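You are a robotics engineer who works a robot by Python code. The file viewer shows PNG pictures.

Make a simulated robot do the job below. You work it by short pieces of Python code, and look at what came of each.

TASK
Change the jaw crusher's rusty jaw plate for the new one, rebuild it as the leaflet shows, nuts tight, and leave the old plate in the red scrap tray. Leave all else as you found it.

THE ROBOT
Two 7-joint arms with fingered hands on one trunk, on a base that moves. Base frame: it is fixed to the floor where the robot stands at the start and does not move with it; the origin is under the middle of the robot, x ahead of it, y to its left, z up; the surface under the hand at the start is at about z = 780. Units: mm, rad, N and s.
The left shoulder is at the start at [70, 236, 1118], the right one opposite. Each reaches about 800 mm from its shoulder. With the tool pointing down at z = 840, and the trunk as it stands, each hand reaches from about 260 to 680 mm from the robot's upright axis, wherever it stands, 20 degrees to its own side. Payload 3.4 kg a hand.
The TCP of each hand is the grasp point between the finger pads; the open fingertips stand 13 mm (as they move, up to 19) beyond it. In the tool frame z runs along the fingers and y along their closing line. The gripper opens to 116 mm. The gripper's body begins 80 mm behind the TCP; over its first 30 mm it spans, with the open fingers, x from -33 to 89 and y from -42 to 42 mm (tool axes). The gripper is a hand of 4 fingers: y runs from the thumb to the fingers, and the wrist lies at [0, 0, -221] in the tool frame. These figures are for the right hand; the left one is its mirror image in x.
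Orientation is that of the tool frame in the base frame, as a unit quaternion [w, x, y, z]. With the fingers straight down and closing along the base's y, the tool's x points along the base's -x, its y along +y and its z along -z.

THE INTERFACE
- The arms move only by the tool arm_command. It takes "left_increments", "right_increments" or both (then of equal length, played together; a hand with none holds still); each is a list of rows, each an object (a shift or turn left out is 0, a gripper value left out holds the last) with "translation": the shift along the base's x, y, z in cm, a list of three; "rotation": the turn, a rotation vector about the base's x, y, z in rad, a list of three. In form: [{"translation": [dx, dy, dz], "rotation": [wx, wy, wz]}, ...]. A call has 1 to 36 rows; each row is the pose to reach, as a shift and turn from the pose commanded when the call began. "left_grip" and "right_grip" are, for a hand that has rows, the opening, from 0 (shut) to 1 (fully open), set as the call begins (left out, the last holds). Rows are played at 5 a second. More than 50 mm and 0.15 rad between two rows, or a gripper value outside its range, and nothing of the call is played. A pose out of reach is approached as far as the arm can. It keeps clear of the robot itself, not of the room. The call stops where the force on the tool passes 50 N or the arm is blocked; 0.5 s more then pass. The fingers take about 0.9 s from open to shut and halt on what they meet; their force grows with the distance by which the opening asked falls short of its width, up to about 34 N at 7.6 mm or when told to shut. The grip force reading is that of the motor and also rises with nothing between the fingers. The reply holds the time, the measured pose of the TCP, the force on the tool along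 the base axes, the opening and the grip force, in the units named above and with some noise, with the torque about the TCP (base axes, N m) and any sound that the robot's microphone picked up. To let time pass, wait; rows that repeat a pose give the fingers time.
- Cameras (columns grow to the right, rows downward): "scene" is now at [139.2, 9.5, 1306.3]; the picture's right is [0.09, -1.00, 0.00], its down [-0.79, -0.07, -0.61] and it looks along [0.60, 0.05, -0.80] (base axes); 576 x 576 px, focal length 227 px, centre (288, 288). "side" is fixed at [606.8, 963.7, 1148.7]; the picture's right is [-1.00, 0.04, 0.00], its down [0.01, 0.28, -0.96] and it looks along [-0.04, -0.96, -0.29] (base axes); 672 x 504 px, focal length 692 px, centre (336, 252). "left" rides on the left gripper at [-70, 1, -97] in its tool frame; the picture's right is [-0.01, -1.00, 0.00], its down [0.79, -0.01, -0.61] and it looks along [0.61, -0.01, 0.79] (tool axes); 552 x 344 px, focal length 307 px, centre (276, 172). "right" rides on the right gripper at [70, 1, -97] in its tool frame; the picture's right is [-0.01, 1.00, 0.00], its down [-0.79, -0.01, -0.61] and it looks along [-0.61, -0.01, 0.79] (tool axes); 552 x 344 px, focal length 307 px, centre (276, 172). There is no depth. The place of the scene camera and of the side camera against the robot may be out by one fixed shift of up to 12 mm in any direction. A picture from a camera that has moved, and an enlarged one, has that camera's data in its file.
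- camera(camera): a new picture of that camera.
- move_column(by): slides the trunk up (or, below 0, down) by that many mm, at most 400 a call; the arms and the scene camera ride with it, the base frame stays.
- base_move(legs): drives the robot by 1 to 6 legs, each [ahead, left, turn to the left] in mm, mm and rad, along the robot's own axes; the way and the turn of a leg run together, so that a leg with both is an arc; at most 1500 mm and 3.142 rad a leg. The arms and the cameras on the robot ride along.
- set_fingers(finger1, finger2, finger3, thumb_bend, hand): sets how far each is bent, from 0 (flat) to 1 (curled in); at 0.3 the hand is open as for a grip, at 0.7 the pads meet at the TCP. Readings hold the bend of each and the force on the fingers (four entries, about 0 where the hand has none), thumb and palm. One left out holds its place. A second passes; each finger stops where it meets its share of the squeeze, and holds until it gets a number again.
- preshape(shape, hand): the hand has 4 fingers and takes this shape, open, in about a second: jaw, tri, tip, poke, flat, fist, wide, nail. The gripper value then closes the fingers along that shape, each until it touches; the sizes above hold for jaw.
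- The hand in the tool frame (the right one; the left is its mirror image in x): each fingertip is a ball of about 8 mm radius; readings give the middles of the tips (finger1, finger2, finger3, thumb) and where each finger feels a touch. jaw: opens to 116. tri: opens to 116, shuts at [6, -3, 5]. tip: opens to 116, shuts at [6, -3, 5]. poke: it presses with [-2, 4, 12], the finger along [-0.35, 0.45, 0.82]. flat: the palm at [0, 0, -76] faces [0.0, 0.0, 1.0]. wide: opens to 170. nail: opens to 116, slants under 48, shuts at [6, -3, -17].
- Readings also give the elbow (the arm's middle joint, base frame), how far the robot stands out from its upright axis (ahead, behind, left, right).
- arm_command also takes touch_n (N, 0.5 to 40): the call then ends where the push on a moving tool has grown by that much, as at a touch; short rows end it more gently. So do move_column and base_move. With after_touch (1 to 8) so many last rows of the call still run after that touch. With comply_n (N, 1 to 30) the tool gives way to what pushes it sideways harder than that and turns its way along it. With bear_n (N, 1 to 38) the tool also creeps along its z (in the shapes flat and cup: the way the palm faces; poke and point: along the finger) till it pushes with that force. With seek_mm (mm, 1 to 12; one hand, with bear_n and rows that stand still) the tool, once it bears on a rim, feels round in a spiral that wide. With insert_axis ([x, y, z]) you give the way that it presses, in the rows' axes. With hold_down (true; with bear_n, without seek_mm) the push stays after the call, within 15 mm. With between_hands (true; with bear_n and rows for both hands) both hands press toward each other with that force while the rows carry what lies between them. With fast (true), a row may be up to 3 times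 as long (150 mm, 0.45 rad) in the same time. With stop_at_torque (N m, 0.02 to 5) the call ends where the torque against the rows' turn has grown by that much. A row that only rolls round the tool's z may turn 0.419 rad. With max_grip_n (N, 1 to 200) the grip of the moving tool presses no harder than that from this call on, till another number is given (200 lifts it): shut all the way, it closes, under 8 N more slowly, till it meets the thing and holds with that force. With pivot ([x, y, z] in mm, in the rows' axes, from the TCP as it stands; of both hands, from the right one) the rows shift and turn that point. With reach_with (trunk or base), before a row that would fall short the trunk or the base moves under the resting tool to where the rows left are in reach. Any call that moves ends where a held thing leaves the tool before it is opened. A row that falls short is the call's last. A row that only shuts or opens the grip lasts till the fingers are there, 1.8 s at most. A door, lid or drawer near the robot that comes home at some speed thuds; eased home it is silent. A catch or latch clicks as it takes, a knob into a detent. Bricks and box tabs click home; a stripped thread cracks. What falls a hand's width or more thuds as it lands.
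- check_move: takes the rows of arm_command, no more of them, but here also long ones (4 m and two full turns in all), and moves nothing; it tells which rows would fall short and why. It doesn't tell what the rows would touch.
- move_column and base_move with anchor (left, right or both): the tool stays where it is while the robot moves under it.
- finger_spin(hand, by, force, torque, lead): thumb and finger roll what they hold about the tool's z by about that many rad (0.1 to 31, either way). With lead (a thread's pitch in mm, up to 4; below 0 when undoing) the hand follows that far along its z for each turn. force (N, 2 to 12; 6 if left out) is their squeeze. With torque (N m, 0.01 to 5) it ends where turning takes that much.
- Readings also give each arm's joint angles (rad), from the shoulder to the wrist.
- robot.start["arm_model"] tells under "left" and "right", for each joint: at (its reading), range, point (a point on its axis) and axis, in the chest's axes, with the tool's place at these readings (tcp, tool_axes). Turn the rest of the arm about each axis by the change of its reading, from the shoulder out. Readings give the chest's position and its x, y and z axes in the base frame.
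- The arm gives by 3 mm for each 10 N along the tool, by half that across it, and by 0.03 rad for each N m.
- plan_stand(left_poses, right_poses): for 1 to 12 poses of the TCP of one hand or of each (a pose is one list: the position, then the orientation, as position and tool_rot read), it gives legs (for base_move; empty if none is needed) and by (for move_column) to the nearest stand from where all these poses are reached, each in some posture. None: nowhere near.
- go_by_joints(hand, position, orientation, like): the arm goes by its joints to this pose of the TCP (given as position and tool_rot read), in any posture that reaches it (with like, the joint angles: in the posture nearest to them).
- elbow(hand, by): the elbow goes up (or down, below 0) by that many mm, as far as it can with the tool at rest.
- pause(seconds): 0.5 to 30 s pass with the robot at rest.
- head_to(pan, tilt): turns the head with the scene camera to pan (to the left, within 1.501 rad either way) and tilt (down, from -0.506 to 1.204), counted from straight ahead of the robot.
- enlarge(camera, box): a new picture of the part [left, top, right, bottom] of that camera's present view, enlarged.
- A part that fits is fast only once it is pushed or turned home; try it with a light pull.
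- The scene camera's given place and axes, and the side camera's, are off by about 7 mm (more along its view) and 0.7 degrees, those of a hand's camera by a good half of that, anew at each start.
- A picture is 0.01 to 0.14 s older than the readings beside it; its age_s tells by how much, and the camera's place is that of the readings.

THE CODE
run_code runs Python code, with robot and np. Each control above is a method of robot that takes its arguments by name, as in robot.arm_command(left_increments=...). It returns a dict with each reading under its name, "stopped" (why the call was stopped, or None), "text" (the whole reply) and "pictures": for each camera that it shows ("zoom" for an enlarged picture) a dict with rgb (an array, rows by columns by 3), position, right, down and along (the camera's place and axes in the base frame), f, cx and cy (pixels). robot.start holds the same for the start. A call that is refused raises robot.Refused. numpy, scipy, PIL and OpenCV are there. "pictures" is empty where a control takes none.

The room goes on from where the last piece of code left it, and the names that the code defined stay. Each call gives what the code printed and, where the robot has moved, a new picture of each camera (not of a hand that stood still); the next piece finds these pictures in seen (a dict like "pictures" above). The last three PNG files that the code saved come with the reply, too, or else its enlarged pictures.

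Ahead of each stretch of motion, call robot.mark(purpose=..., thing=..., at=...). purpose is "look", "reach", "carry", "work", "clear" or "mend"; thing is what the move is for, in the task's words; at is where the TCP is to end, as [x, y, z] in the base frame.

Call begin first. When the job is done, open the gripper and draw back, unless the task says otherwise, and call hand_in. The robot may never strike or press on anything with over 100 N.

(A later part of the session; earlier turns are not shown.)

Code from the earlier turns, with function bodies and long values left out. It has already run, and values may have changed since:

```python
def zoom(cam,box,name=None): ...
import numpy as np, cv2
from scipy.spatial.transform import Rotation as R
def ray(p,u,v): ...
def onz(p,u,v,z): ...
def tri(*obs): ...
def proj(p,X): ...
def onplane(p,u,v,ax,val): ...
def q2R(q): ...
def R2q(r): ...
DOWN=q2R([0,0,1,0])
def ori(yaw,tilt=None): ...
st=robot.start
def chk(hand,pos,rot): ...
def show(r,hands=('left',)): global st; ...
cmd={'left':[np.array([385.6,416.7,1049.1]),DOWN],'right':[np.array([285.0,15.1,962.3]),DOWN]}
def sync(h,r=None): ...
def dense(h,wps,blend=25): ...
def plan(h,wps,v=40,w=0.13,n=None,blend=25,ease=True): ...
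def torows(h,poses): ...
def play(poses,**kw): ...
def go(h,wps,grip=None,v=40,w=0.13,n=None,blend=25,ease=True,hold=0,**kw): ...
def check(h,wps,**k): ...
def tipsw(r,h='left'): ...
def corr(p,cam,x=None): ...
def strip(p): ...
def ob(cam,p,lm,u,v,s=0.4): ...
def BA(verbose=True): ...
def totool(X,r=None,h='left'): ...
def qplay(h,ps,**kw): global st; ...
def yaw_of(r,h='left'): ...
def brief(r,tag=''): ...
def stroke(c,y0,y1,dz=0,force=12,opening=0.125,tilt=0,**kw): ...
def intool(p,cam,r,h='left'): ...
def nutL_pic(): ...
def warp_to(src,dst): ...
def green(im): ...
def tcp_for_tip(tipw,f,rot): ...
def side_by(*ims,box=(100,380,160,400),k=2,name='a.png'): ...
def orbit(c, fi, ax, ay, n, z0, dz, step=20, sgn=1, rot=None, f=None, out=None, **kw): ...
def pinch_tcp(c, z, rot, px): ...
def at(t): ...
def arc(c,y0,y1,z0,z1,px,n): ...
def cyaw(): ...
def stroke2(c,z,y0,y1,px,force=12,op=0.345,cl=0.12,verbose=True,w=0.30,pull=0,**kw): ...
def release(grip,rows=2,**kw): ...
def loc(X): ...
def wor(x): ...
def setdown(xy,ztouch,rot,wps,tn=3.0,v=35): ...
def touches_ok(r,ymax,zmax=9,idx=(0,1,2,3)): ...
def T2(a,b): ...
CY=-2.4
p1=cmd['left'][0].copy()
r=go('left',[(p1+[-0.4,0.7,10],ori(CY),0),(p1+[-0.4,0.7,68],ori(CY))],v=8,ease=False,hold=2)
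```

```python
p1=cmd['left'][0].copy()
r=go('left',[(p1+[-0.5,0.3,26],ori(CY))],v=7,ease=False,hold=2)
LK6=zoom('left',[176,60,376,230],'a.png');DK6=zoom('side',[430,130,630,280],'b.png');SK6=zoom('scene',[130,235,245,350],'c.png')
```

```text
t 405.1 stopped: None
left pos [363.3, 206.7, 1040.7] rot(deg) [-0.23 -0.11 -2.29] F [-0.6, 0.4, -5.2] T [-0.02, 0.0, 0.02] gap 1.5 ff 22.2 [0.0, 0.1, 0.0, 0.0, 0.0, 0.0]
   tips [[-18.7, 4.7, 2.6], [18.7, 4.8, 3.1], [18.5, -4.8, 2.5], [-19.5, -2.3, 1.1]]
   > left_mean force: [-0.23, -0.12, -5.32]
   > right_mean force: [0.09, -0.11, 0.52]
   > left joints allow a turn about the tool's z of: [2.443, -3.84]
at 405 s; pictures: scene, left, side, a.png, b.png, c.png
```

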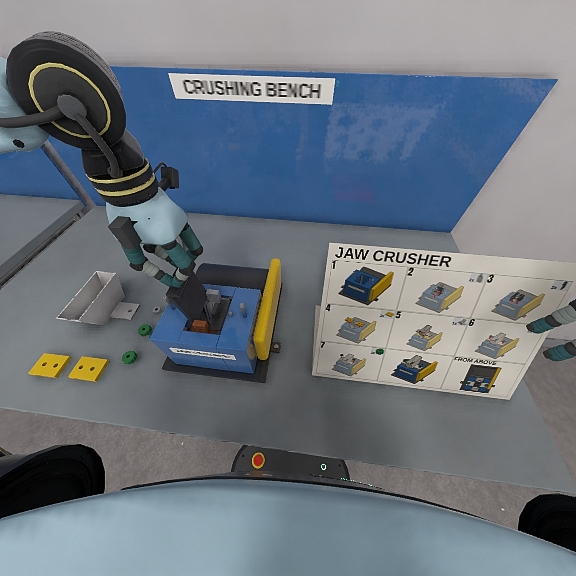

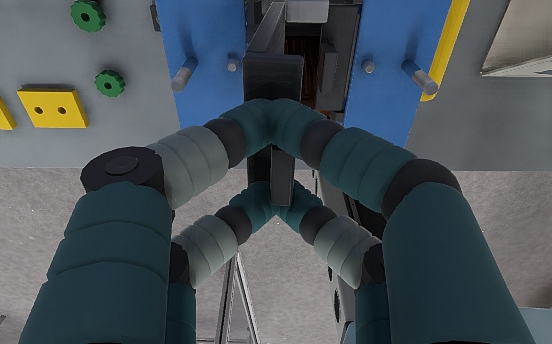

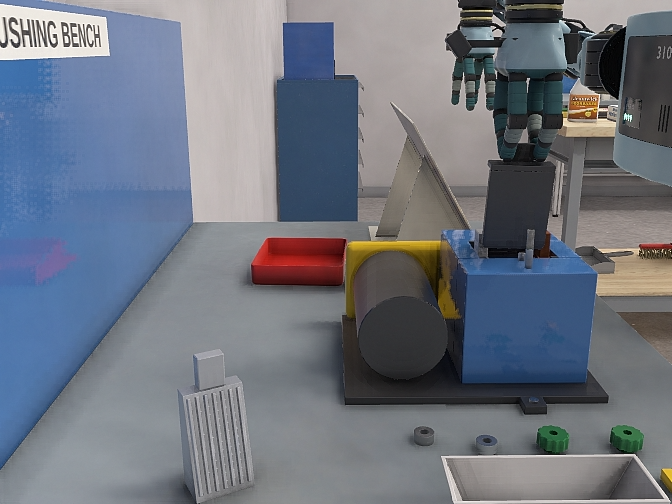

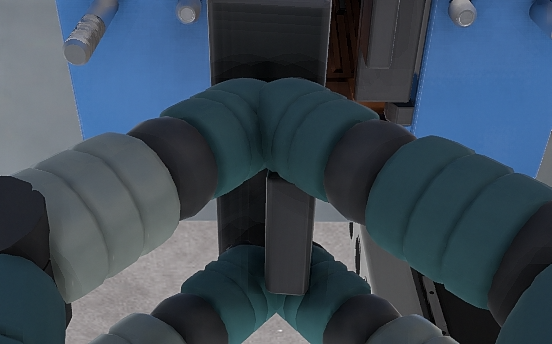

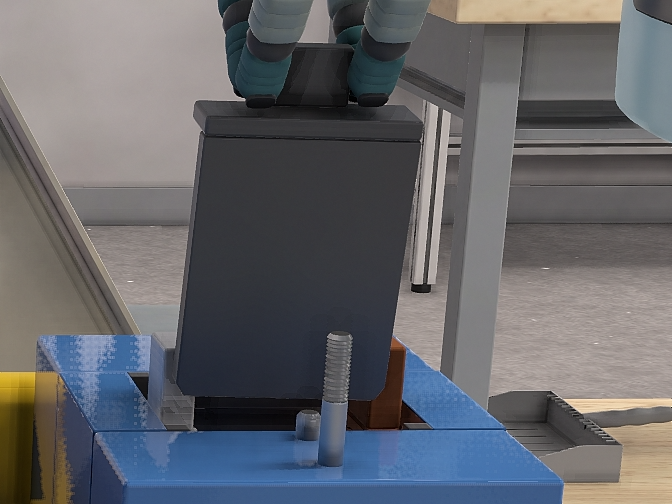

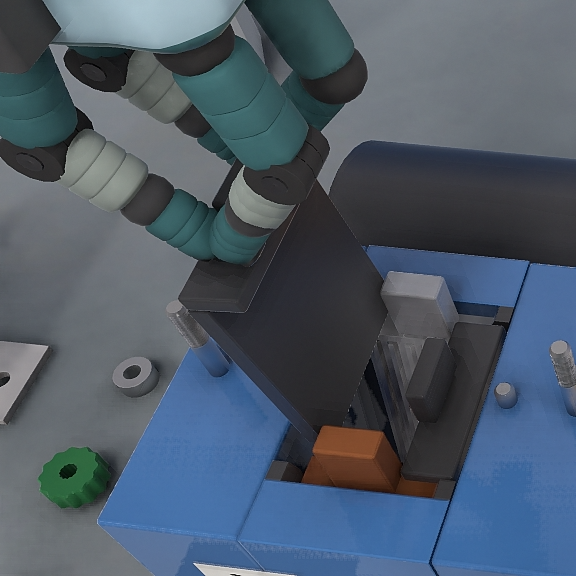

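```python
p1=cmd['left'][0].copy()
w=[(p1+[0,2,22],ori(CY),10),(p1+[0,12,44],ori(CY))]
c=check('left',w);print(c)
if 'every row' in c:
    r=go('left',w,v=12,hold=1)
    LK7=zoom('left',[176,0,376,230],'a.png');DK7=zoom('side',[430,90,630,240],'b.png');SK7=zoom('scene',[115,225,225,335],'c.png')
```

```text
every row is in reach
left fingertips at the last pose, as now bent (base frame): [[381.0, 223.0, 1081.0], [343.0, 225.0, 1081.0], [343.0, 215.0, 1081.0], [382.0, 216.0, 1083.0]]
t 406.7 stopped: None
left pos [362.4, 219.0, 1085.0] rot(deg) [-0.23  0.   -2.29] F [0.2, 0.1, -5.6] T [-0.02, 0.0, -0.03] gap 1.5 ff 22.3 [0.1, 0.0, 0.0, 0.1, 0.0, 0.0]
   tips [[-18.7, 4.7, 2.6], [18.7, 4.8, 3.1], [18.5, -4.8, 2.5], [-19.5, -2.3, 1.1]]
   > left joints allow a turn about the tool's z of: [2.443, -4.014]
at 407 s; pictures: scene, left, side, a.png, b.png, c.png
```

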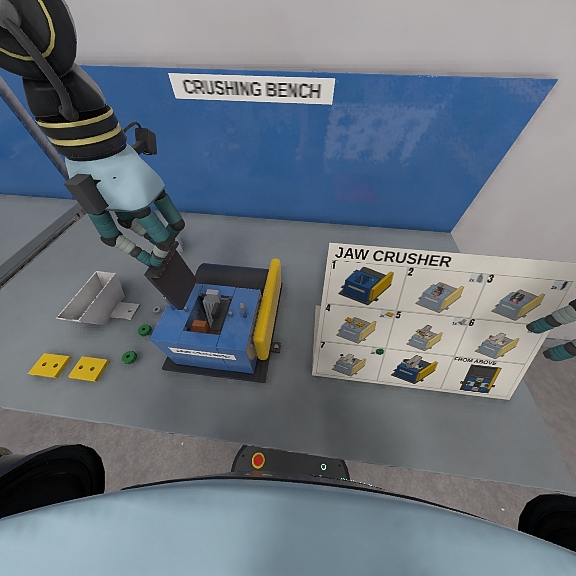

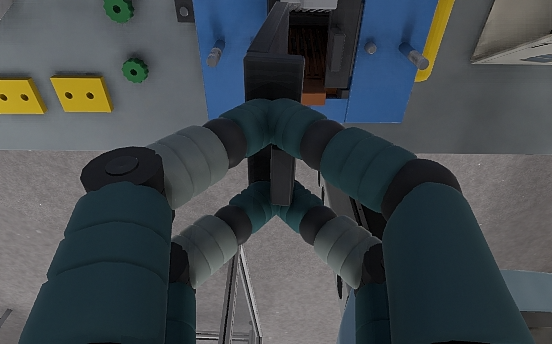

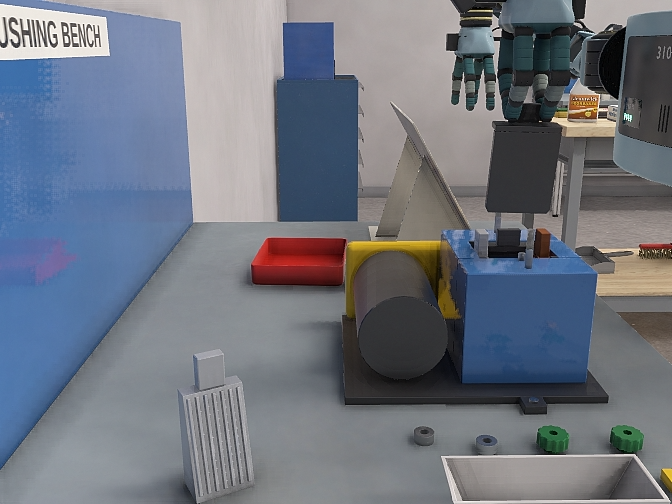

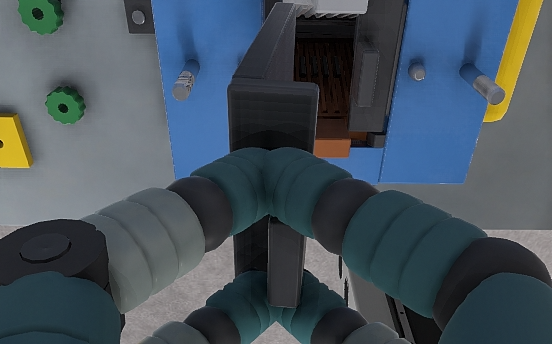

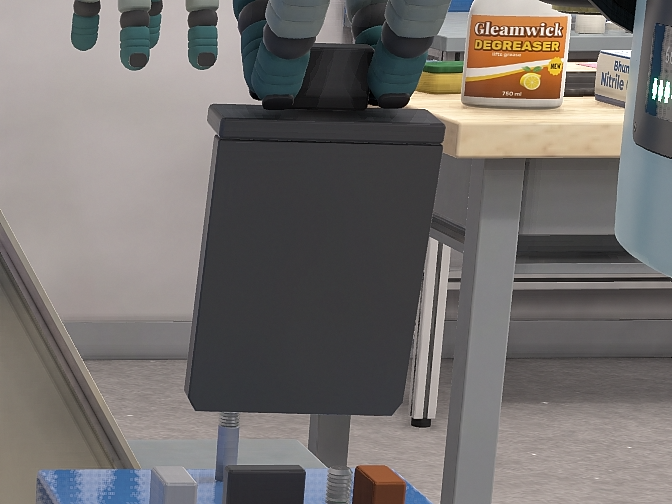

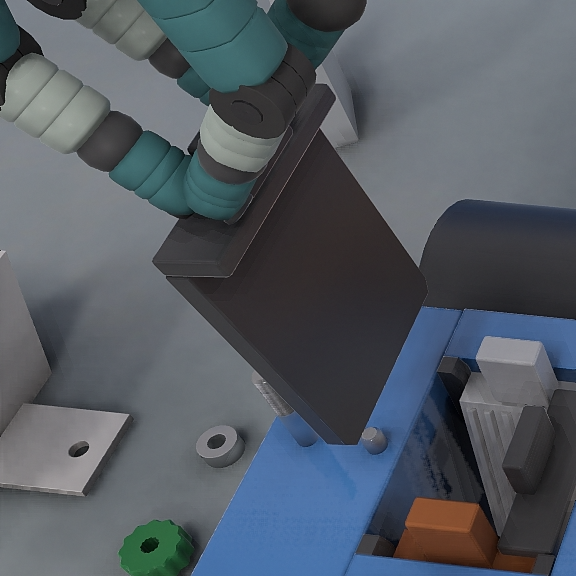

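```python
s=corr(SK7,'scene');d=corr(DK7,'side');q=corr(LK7,'left')
pts={}
for n,o in dict(lipNO=[(s,152,260),(d,445,127)],lipFO=[(d,217,118),(q,228,86)],lipFI=[(d,207,106),(q,319,86),(s,326,85)],botNO=[(s,331,444),(d,392,416)],chFO=[(d,190,397),(q,277,3)],chFI=[(d,185,393),(q,298,4),(s,428,285)]).items():
    X,e=tri(*o);pts[n]=X;print(n,loc(X),totool(X),e)
for u,v in [(196,411),(392,416),(190,397),(402,399)]:
    print(loc(onplane(d,u,v,1,pts['botNO'][1])))
v=(pts['lipNO']+pts['lipFO'])/2-(pts['botNO']+pts['chFO'])/2;print(v,np.degrees(np.arctan2(v[1],v[2])))
```

```text
lipNO [ -32.88   42.78 1065.83] [33.06 14.48 19.11] [0.4, 0.4]
lipFO [  38.6   41.5 1068.6] [-38.41  13.06  16.35] [0.4, 0.4]
lipFI [  37.94   21.42 1069.86] [-37.71  -7.02  15.17] [0.3, 1.1, 1.0]
botNO [-28.37  32.41 968.92] [ 28.58   4.5  116.06] [0.6, 0.6]
chFO [ 40.02  29.18 974.95] [-39.8    1.11 110.05] [0.7, 0.7]
chFI [ 39.29  21.54 974.19] [-39.05  -6.52 110.84] [0.4, 1.3, 1.4]
[ 38.35  35.21 971.65]
[-27.77  32.44 969.13]
[ 40.65  35.31 976.44]
[-30.64  32.32 974.9 ]
[-2.48 11.46 95.28] 6.857237746382091
at 407 s; pictures: none, as the robot has not moved
```

```python
p1=cmd['left'][0].copy()
w=[([375,330,1092],ori(CY),50),([425,523,1050],ori(CY),40),([425,523,975],ori(CY))]
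c=check('left',w);print(c)
if 'every row' in c:
    r=go('left',w,v=25,hold=1)
    LK8=zoom('left',[140,0,412,170],'a.png');DK8=zoom('side',[420,300,672,504],'b.png');SK8=zoom('scene',[25,220,145,340],'c.png')
```

```text
every row is in reach
left fingertips at the last pose, as now bent (base frame): [[445.0, 526.0, 972.0], [407.0, 528.0, 972.0], [407.0, 518.0, 972.0], [446.0, 519.0, 974.0]]
t 411.5 stopped: None
left pos [425.8, 522.0, 974.3] rot(deg) [-0.23  0.   -2.29] F [-0.5, -0.2, -4.6] T [0.01, 0.02, 0.0] gap 1.5 ff 22.3 [0.1, 0.1, 0.0, 0.0, 0.0, 0.0]
   tips [[-18.7, 4.7, 2.6], [18.7, 4.8, 3.1], [18.5, -4.8, 2.5], [-19.5, -2.3, 1.1]]
   > left joints allow a turn about the tool's z of: [1.396, -4.538]
at 411 s; pictures: scene, left, side, a.png, b.png, c.png
```

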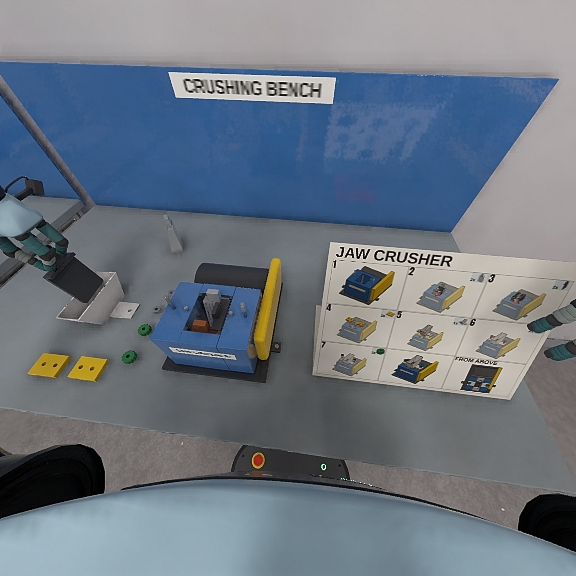

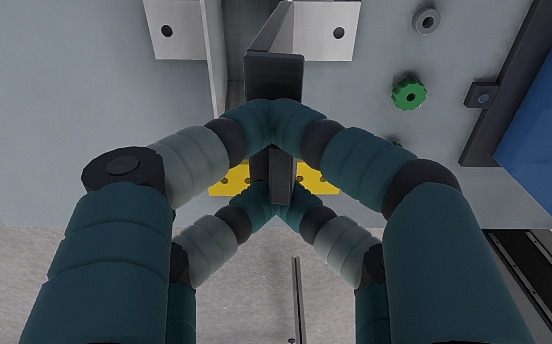

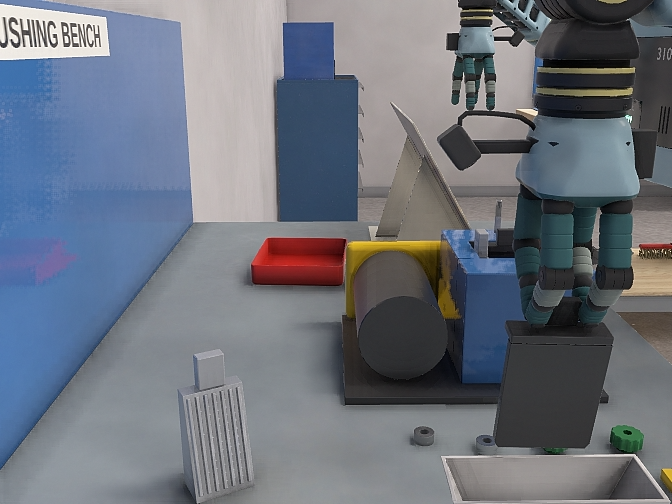

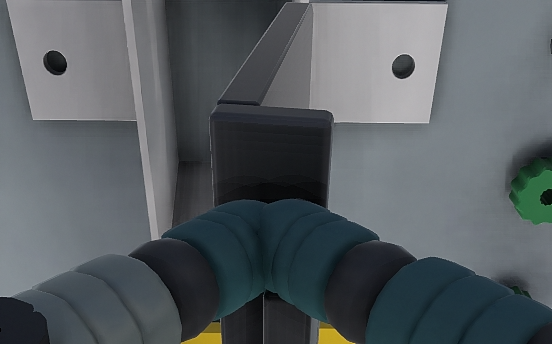

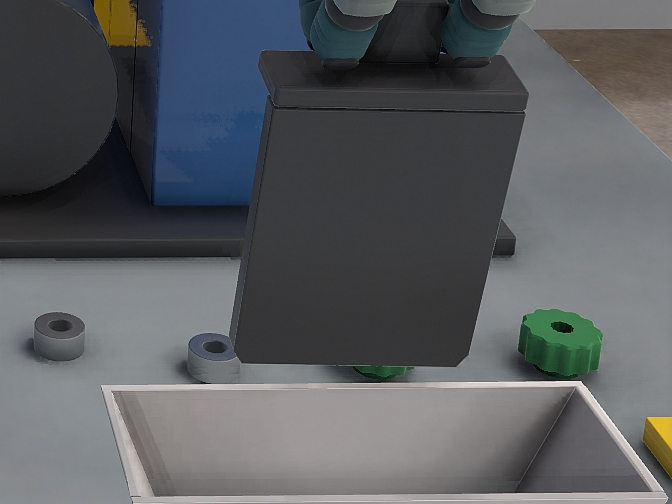

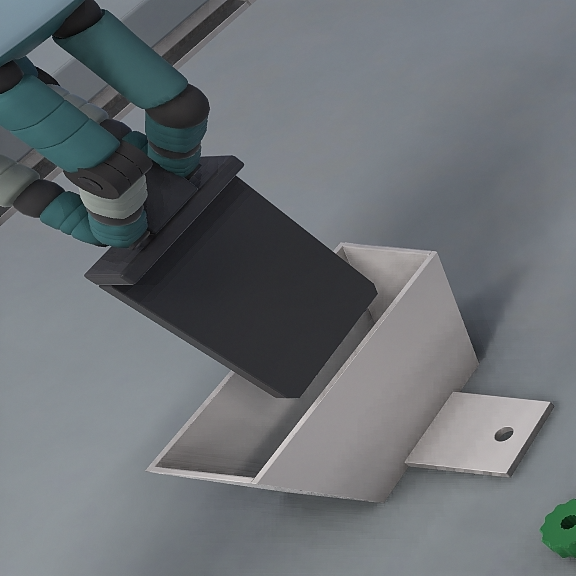

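```python
s=corr(SK8,'scene');d=corr(DK8,'side');q=corr(LK8,'left')
for n,o in dict(chFI=[(d,230,338),(q,310,4),(s,376,285)],botNO=[(s,279,398),(d,456,366)],lipNO=[(s,83,277),(d,529,95)],lipFO=[(d,271,92),(q,213,108)],
  hopFR=[(s,437,252),(d,102,385)],hopNR=[(s,255,485),(d,582,381)],hopNL=[(s,146,471),(d,668,497)]).items():
    X,e=tri(*o);print(n,X,totool(X),e)
print('holes',onz(q,55,62,785),onz(q,403,66,785),'flange root',onz(q,310,100,785),'left rim',onz(q,126,5,848),onz(q,150,235,848))
```

```text
chFI [465.54 511.2  865.83] [-40.13  -8.77 108.5 ] [0.4, 0.5, 0.1]
botNO [397.26 522.52 860.79] [ 28.55  -0.17 113.51] [1.3, 1.3]
lipNO [392.92 536.31 955.91] [33.42 13.06 18.33] [0.2, 0.2]
lipFO [464.98 532.55 956.79] [-38.73  12.18  17.46] [0.1, 0.1]
hopFR [503.55 509.41 849.39] [-78.18  -8.97 124.96] [0.1, 0.1]
hopNR [354.4  515.26 849.84] [ 71.08  -9.09 124.49] [0.5, 0.5]
hopNL [357.2  572.42 850.07] [ 70.58  48.14 124.03] [0.3, 0.3]
holes [434.73 614.15 785.  ] [428.85 466.96 785.  ] flange root [416.03 506.45 785.  ] left rim [464.58 567.43 848.  ] [385.19 571.98 848.  ]
at 411 s; pictures: none, as the robot has not moved
```

```python
p1=cmd['left'][0].copy()+[0,5.7,0]
r=go('left',[(p1-[0,0,4],ori(CY),3),([p1[0],p1[1],903],ori(CY))],v=14)
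if not r['stopped']:
    r=go('left',[([p1[0],p1[1],886],ori(CY))],v=2.5,ease=False,touch_n=4.5)
LK9=zoom('left',[140,0,412,170],'a.png');SK9=zoom('scene',[25,220,145,340],'c.png')
```

```text
t 413.6 stopped: None
left pos [423.9, 527.6, 904.0] rot(deg) [-0.23  0.   -2.29] F [0.4, 0.0, -4.7] T [0.01, 0.01, 0.02] gap 1.5 ff 21.7 [0.0, 0.1, 0.0, 0.1, 0.0, 0.0]
   tips [[-18.7, 4.7, 2.6], [18.7, 4.8, 3.1], [18.5, -4.8, 2.5], [-19.5, -2.3, 1.1]]
   > left joints allow a turn about the tool's z of: [1.396, -4.538]
t 415.4 stopped: stopped in row 6 (left hand): the force on the tool changed by as much as was asked; the commanded pose now lies on the row's line, as far along as the tool got
left pos [426.8, 529.0, 894.8] rot(deg) [-0.23  0.   -2.29] F [-0.1, 0.0, -4.4] T [0.01, 0.02, 0.0] gap 1.2 ff 21.4 [0.0, 0.0, 0.0, 0.0, 0.0, 0.0]
   tips [[-18.7, 4.7, 2.6], [18.7, 4.8, 3.1], [18.5, -4.8, 2.5], [-20.3, -1.2, 1.0]]
   > left joints allow a turn about the tool's z of: [1.396, -4.538]
   > stopped in row 6 (left hand): the force on the tool changed by as much as was asked; the commanded pose now lies on the row's line, as far along as the tool got
at 415 s; pictures: scene, left, side, a.png, c.png
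```

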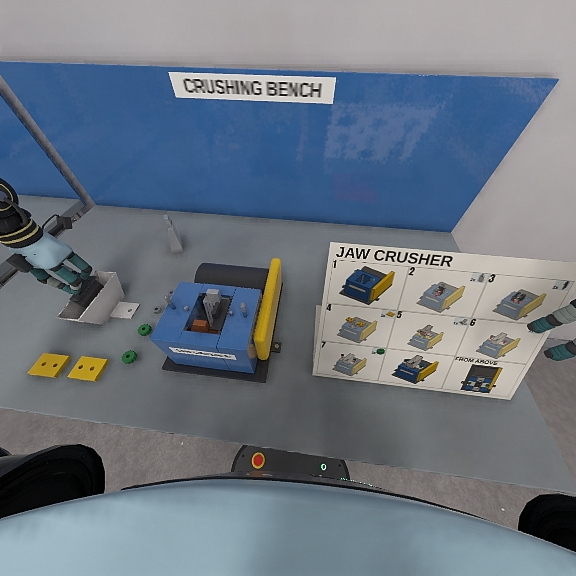

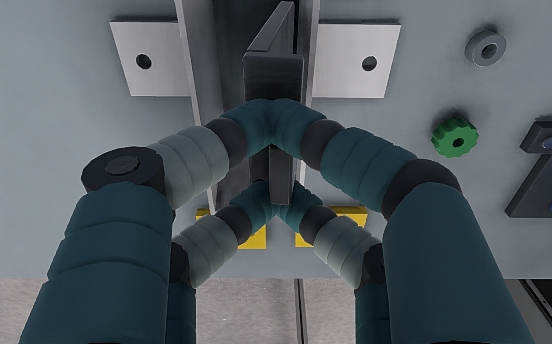

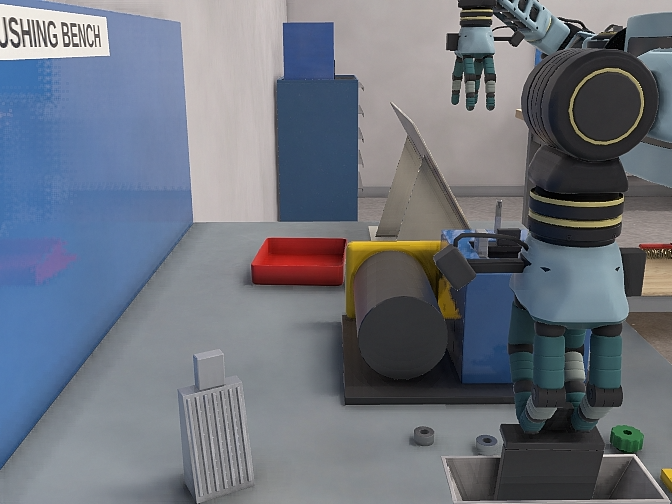

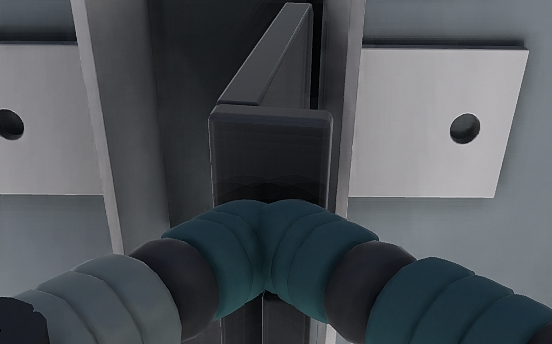

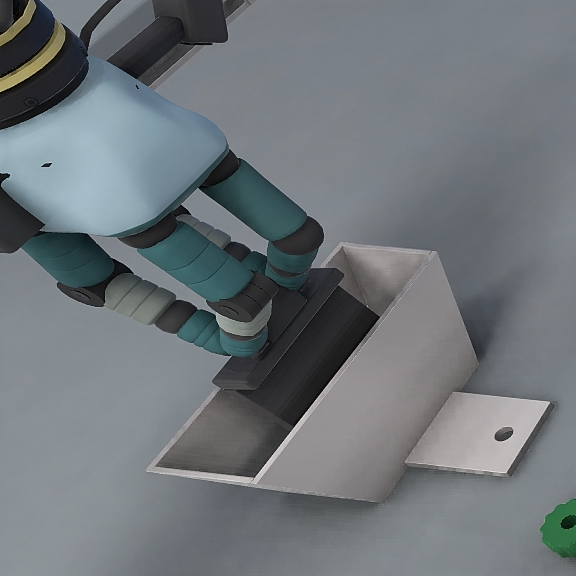

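```python
p1=cmd['left'][0].copy()
r=go('left',[(p1+[0,0,-1.6],ori(CY),0),(p1+[-0.8,-19,-3.4],ori(CY))],v=4,ease=False,hold=1)
LK10=zoom('left',[140,0,412,170],'a.png');SK10=zoom('scene',[25,220,145,340],'c.png')
```

```text
t 417.1 stopped: None
left pos [424.9, 509.3, 893.9] rot(deg) [ 0.11  0.   -2.41] F [2.7, 0.5, 1.1] T [0.03, 0.01, -0.03] gap 1.7 ff 22.0 [0.0, 0.1, 0.0, 0.0, 0.0, 0.0]
   tips [[-18.7, 4.7, 2.6], [18.7, 4.8, 3.1], [18.5, -4.8, 2.5], [-20.6, -1.4, 1.0]]
   > left joints allow a turn about the tool's z of: [1.396, -4.538]
at 417 s; pictures: scene, left, side, a.png, c.png
```

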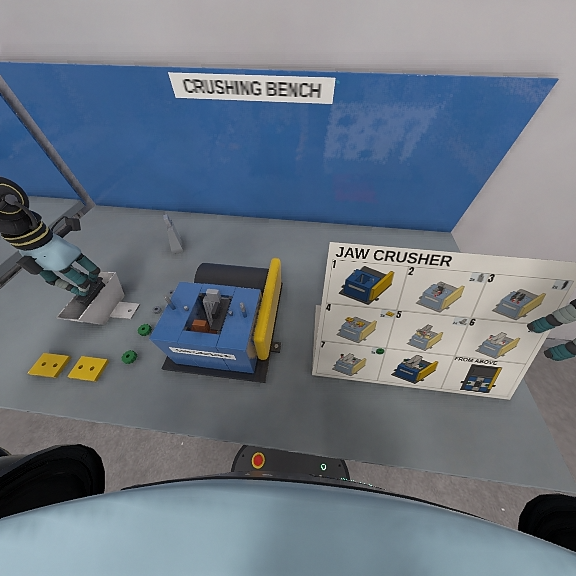

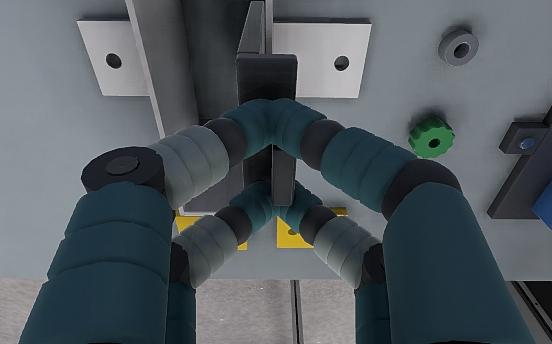

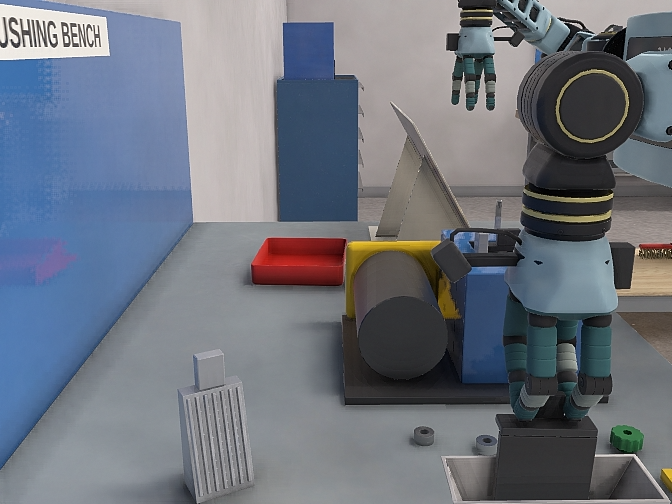

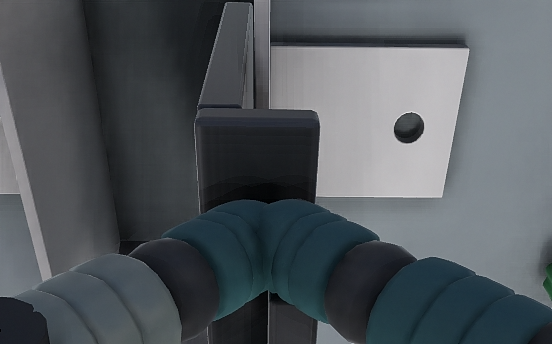

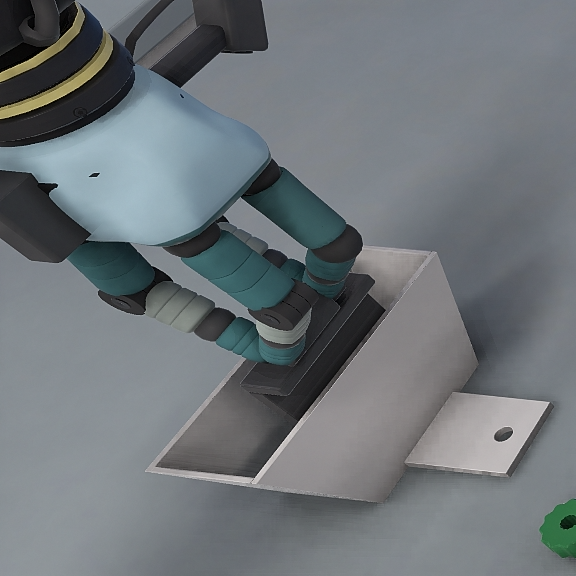

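```python
robot.mark(purpose='clear',thing='left cheek plate',at=[425,508,930])
p1=cmd['left'][0].copy()
r=qplay('left',[(p1+[0.4,-1.5,0],ori(CY))]*4,left_grip=0.17);show(r)
LK11=zoom('left',[140,0,412,170],'a.png');SK11=zoom('scene',[25,220,145,340],'c.png')
```

```text
t 418.4 stopped: None
left pos [426.1, 506.7, 891.0] rot(deg) [ 0.46  0.11 -2.86] F [1.0, -0.2, 0.0] T [-0.01, -0.01, 0.01] gap 19.1 ff 12.1 [0.0, 0.0, 5.8, 0.1, 3.9, 0.0]
   tips [[-18.9, 9.6, 2.0], [19.0, 9.4, 2.3], [19.4, -13.9, 3.3], [-18.7, -14.3, 3.3]]
   > left_mean force: [0.94, 0.26, -0.27]
   > left_touch: [-, -, [14.9, -15.1, 3.4], [-12.7, -14.7, 1.1]]
   > right_mean force: [-0.22, 0.09, -0.02]
   > left joints allow a turn about the tool's z of: [1.396, -4.538]
at 418 s; pictures: scene, left, side, a.png, c.png
```

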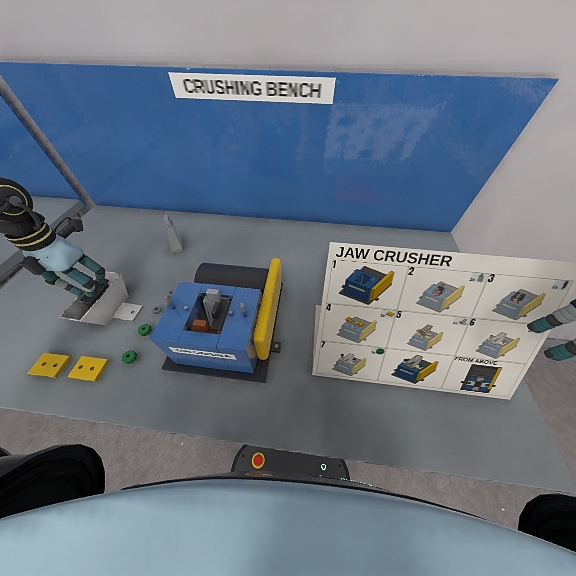

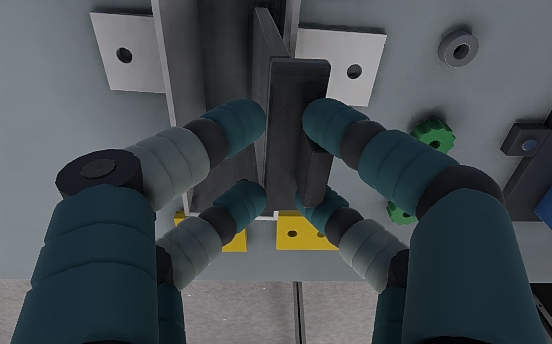

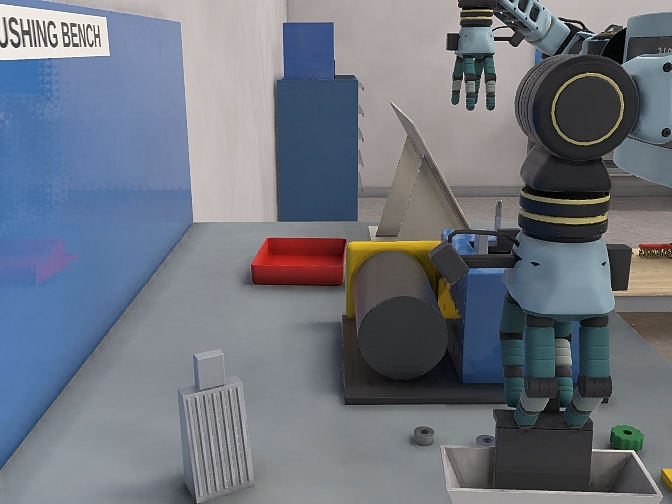

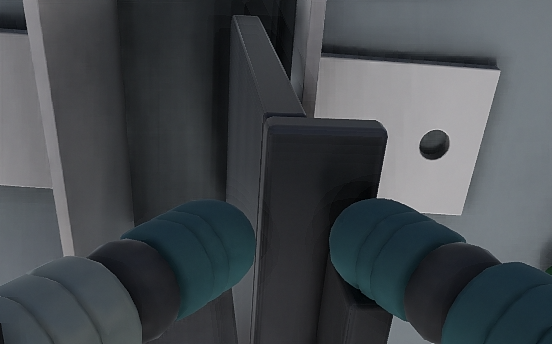

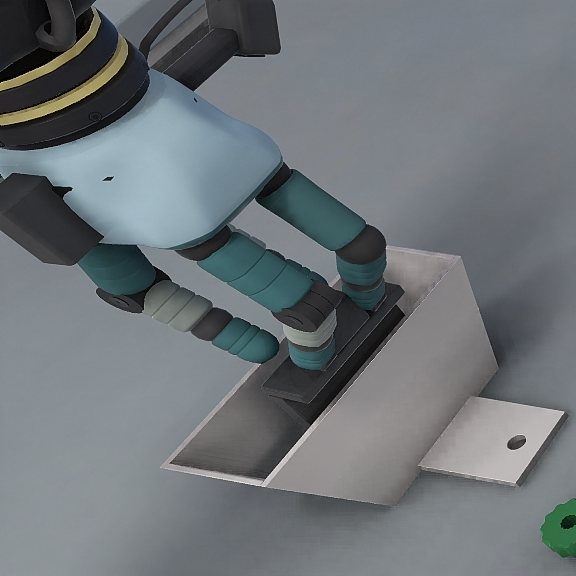

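```python
robot.mark(purpose='mend',thing='left cheek plate',at=[422,507,900])
def pivot_poses(piv,axis,deg,n,shift=(0,0,0),h='left'):
    p0,r0=cmd[h];out=[]
    for i in range(1,n+1):
        Rr=R.from_rotvec(np.array(axis)*np.radians(deg)*i/n)
        out.append((piv+Rr.apply(p0-piv)+np.array(shift)*min(1,i/2),Rr*r0))
    return out
piv=cmd['left'][0]+cmd['left'][1].apply(st['left_fingertips'][2])
uy=ori(CY).apply([0,1,0])
ps=[(cmd['left'][0]+[0,0,-1.5],cmd['left'][1])]+pivot_poses(piv,uy,-26,9,shift=(0,0,-2.2))
ps[1]=(ps[1][0]+[0,0,-1.0],ps[1][1])
c=robot.check_move(left_increments=torows('left',ps))['text'];print(c)
if 'every row' in c:
    r=play({'left':ps})
    LK12=zoom('left',[176,40,412,230],'a.png');SK12=zoom('scene',[25,220,145,340],'c.png');DK12=zoom('side',[440,330,672,504],'b.png')
```

```text
every row is in reach
left fingertips at the last pose, as now bent (base frame): [[441.0, 517.0, 903.0], [407.0, 517.0, 886.0], [406.0, 494.0, 885.0], [440.0, 492.0, 902.0]]
t 421.2 stopped: None
left pos [422.5, 506.3, 898.4] rot(deg) [ -0.35 -26.23  -2.66] F [-0.4, -0.3, 2.5] T [0.0, -0.01, -0.01] gap 15.9 ff 0.8 [0.1, 1.0, 0.5, 0.0, 1.1, 0.1]
   tips [[-18.5, 14.2, 3.6], [19.3, 13.8, 4.5], [19.3, -14.1, 3.3], [-18.8, -18.5, 5.4]]
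   > left_touch: [-, [22.8, 11.9, 10.4], [15.3, -10.9, 4.6], [-15.0, -12.7, 7.1]]
   > left joints allow a turn about the tool's z of: [1.396, -5.061]
at 421 s; pictures: scene, left, side, a.png, c.png, b.png
```

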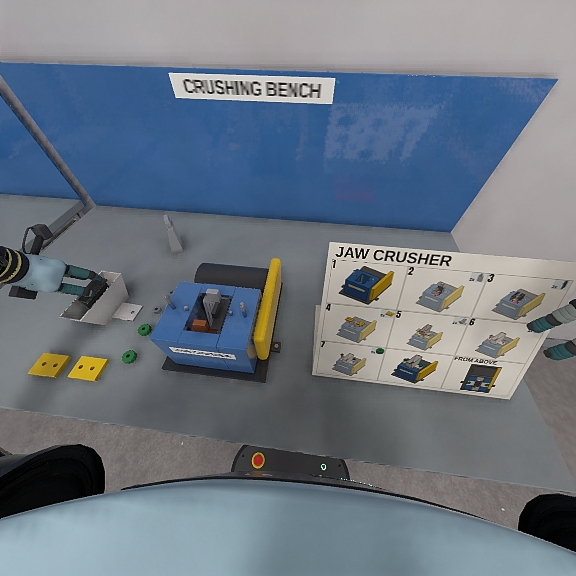

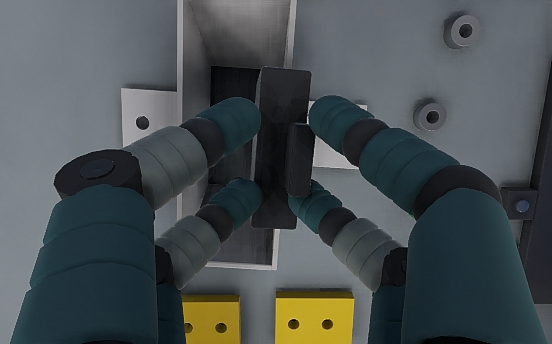

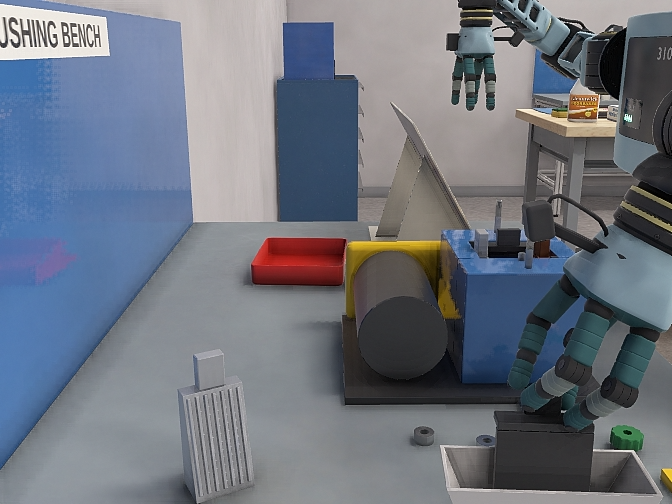

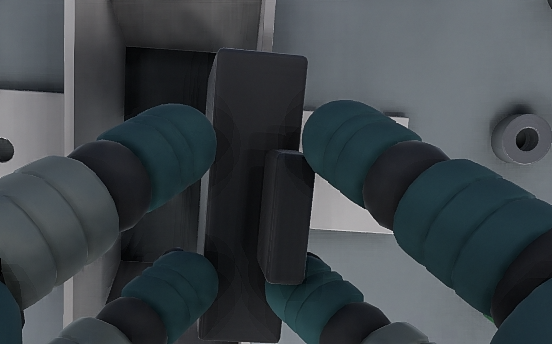

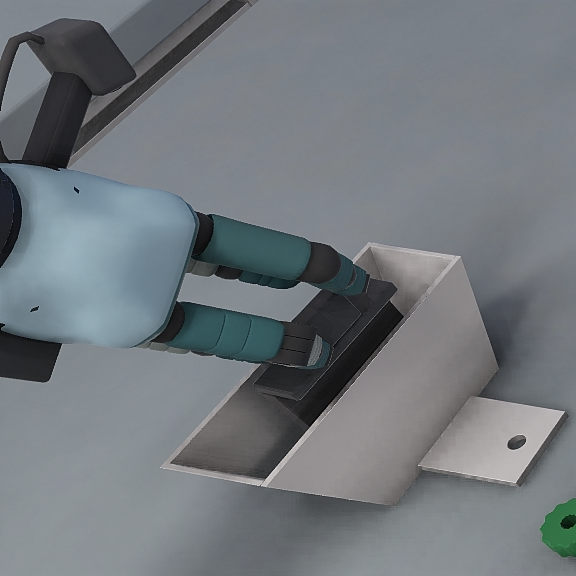

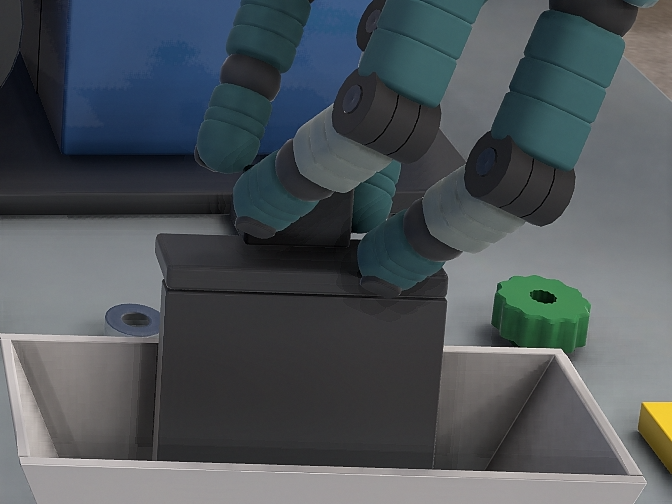

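```python
robot.mark(purpose='clear',thing='left cheek plate',at=[410,506,935])
p0,r0=cmd['left']
ps=[(p0+[-0.8,0,0.6],r0),(p0+[-1.5,0,2],r0),(p0+[-3,0,9],r0),(p0+[-6,0,22],r0),(p0+[-9,0,36],r0)]
r=play({'left':ps},left_grip=0.26)
LK13=zoom('left',[176,40,412,230],'a.png');SK13=zoom('scene',[25,220,145,340],'c.png');DK13=zoom('side',[440,330,672,504],'b.png')
```

```text
t 424.3 stopped: None
left pos [414.1, 508.1, 932.7] rot(deg) [ -0.35 -26.23  -2.54] F [-0.3, 0.2, 0.4] T [0.05, 0.0, 0.02] gap 30.7 ff 0.0 [0.0, 0.0, 0.0, 0.0, 0.0, 0.0]
   tips [[-19.4, 23.2, 3.6], [18.5, 24.2, 5.0], [18.5, -22.5, 4.6], [-18.7, -23.5, 3.5]]
   > left joints allow a turn about the tool's z of: [1.396, -4.887]
at 424 s; pictures: scene, left, side, a.png, c.png, b.png
```

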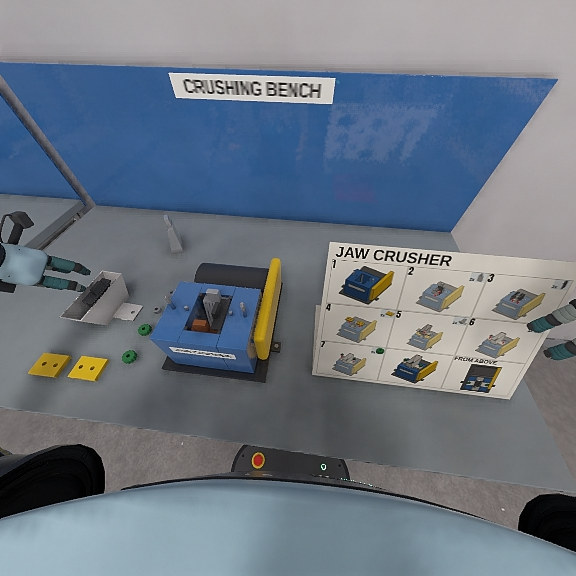

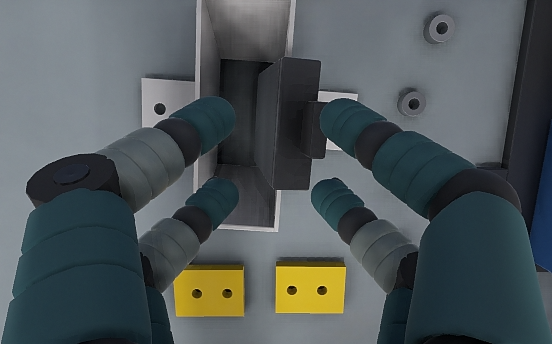

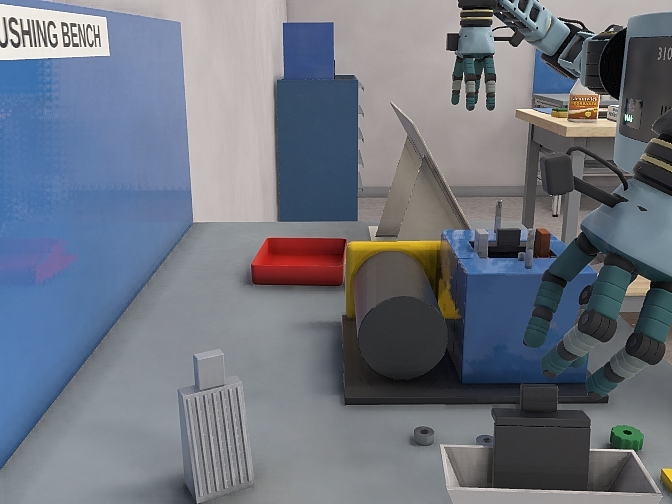

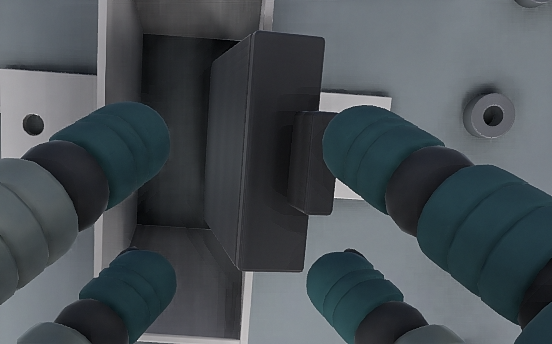

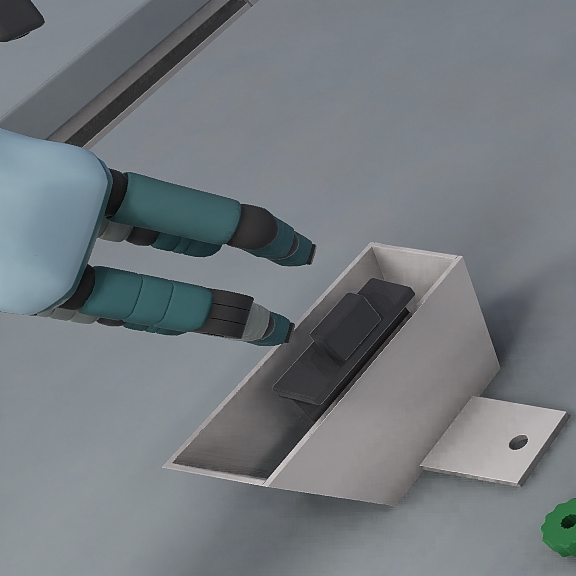

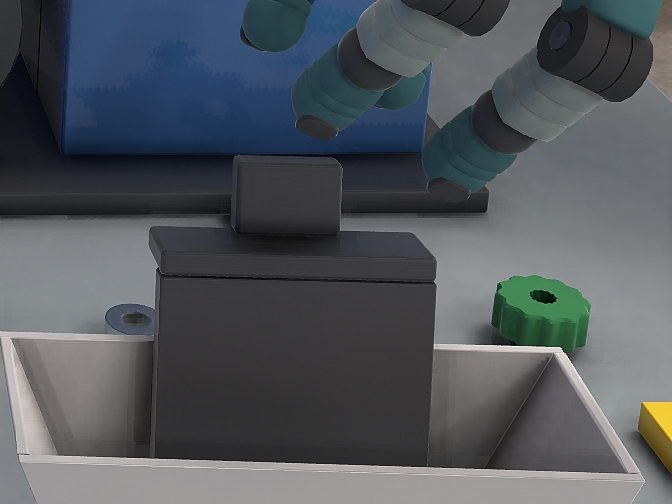

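```python
def orip(yaw,pitch,roll=0):
    Rz=R.from_rotvec([0,0,np.radians(yaw)])
    return Rz*R.from_rotvec([np.radians(roll),0,0])*R.from_rotvec([0,np.radians(pitch),0])*DOWN
PF=np.array([19,0,4.0])
def ptcp(X,rot,pf=PF): return np.array(X,float)-rot.apply(pf)
RP=orip(CY,-33)
gR=wor([0,-17,930.5])
p0=cmd['left'][0]
w=[([400,420,1000],RP,50),(ptcp(gR+[0,0,70],RP),RP,25),(ptcp(gR+[0,0,22],RP),RP)]
print(check('left',w))
print(check('left',w+[(ptcp(gR,RP),RP,0),(ptcp(gR+[0,0,155],RP),RP,0),(ptcp([430,570,1085],RP),RP,0),(ptcp([430,570,893],RP),RP)],v=48))
print(st['left_joint angles'])
```

```text
left hand would fall short: row 6, 7, 8, 9, 10, 11, 12 (row 6: joint 4 at its end (1 is at the shoulder); short by 17.0 mm and 0.0 rad; the last pose is in reach with the trunk moved by -150.0 mm; with reach_with the robot looks for a place from which the rows are in reach)
left fingertips at the last pose, as now bent (base frame): [[393.0, 194.0, 971.0], [361.0, 197.0, 951.0], [359.0, 150.0, 950.0], [390.0, 148.0, 972.0]]
left hand would fall short: row 5, 6, 7, 8, 9, 10, 11, 12, 13 (row 5: joint 4 at its end (1 is at the shoulder); short by 9.0 mm and 0.0 rad; another posture of the arm reaches the last pose; with reach_with the robot looks for a place from which the rows are in reach)
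left fingertips at the last pose, as now bent (base frame): [[463.0, 590.0, 912.0], [431.0, 593.0, 891.0], [429.0, 546.0, 891.0], [460.0, 544.0, 913.0]]
[-0.632, 1.122, 0.929, 1.969, -1.82, 1.464, -1.585]
at 424 s; pictures: scene, side
```

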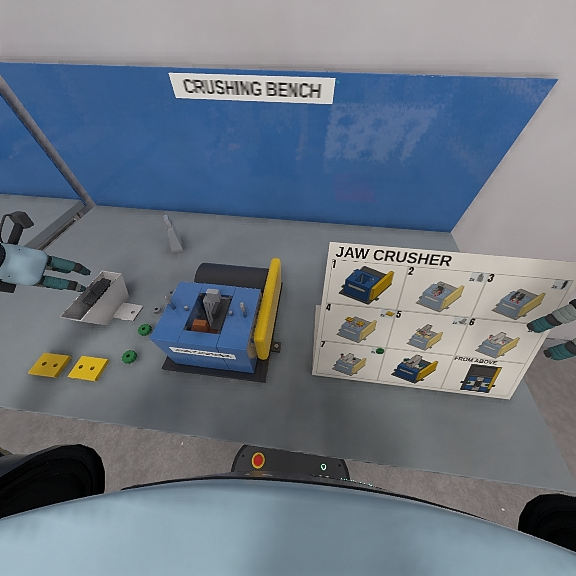

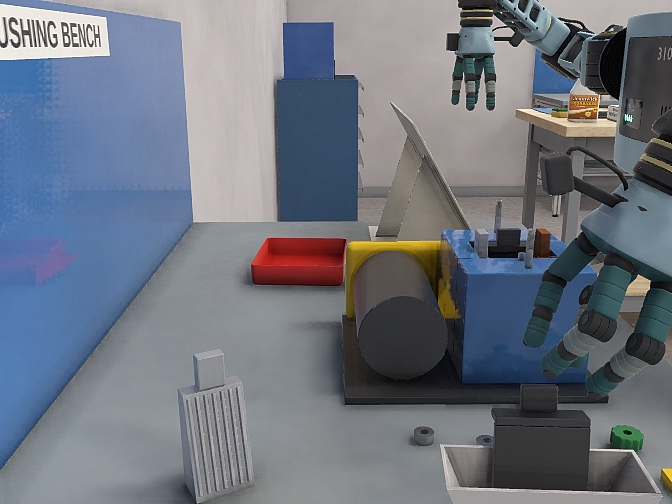

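```python
R0=ori(CY)
t=ptcp(gR+[0,0,24],R0)
w=[([400,420,1005],orip(CY,-10),50),(ptcp(gR+[0,0,72],R0),R0,25),(t,R0)]
c=check('left',w+[(ptcp(gR,R0),R0)]);print(c)
if 'every row' in c:
    robot.mark(purpose='reach',thing='right cheek plate',at=[float(x) for x in ptcp(gR,R0)])
    r=show(robot.set_fingers(finger1=0.45,thumb_bend=0.45,finger2=0.64,finger3=0.64,hand='left'))
    r=go('left',w,hold=1,max_grip_n=200)
    LK14=zoom('left',[176,90,376,230],'a.png');DK14=zoom('side',[440,170,567,265],'b.png');SK14=zoom('scene',[170,265,245,340],'c.png')
    print(LK14['position']-q2R(st['left_tool_rot']).apply([-70,1,-97])-[.6,.3,1.3],t)
```

```text
every row is in reach
left fingertips at the last pose, as now bent (base frame): [[399.0, 194.0, 929.0], [361.0, 197.0, 928.0], [359.0, 150.0, 928.0], [396.0, 148.0, 929.0]]
t 425.1 stopped: None
left pos [414.2, 508.2, 932.7] rot(deg) [ -0.35 -26.23  -2.54] F [0.2, 0.1, 0.1] T [-0.01, -0.01, -0.01] gap 72.0 ff 0.1 [0.1, 0.0, 0.0, 0.0, 0.0, 0.1]
   tips [[-19.7, 43.3, 4.5], [19.5, 16.6, 5.0], [19.0, -17.1, 4.6], [-19.1, -43.6, 5.3]]
   > left_mean force: [-0.07, 0.02, -0.03]
   > right_mean force: [-0.1, -0.35, -0.17]
t 428.8 stopped: None
left pos [379.2, 170.7, 957.1] rot(deg) [ 0.23 -0.11 -2.52] F [0.7, -0.4, -0.7] T [0.0, 0.02, 0.02] gap 73.2 ff 0.0 [0.0, 0.1, 0.1, 0.1, 0.1, 0.0]
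   tips [[-18.6, 43.5, 5.1], [19.5, 16.6, 5.0], [19.0, -17.1, 4.6], [-19.1, -43.6, 5.3]]
   > left joints allow a turn about the tool's z of: [2.443, -3.665]
[380.33 171.26 956.96] [379.27 172.82 958.5 ]
at 429 s; pictures: scene, left, side, a.png, b.png, c.png
```

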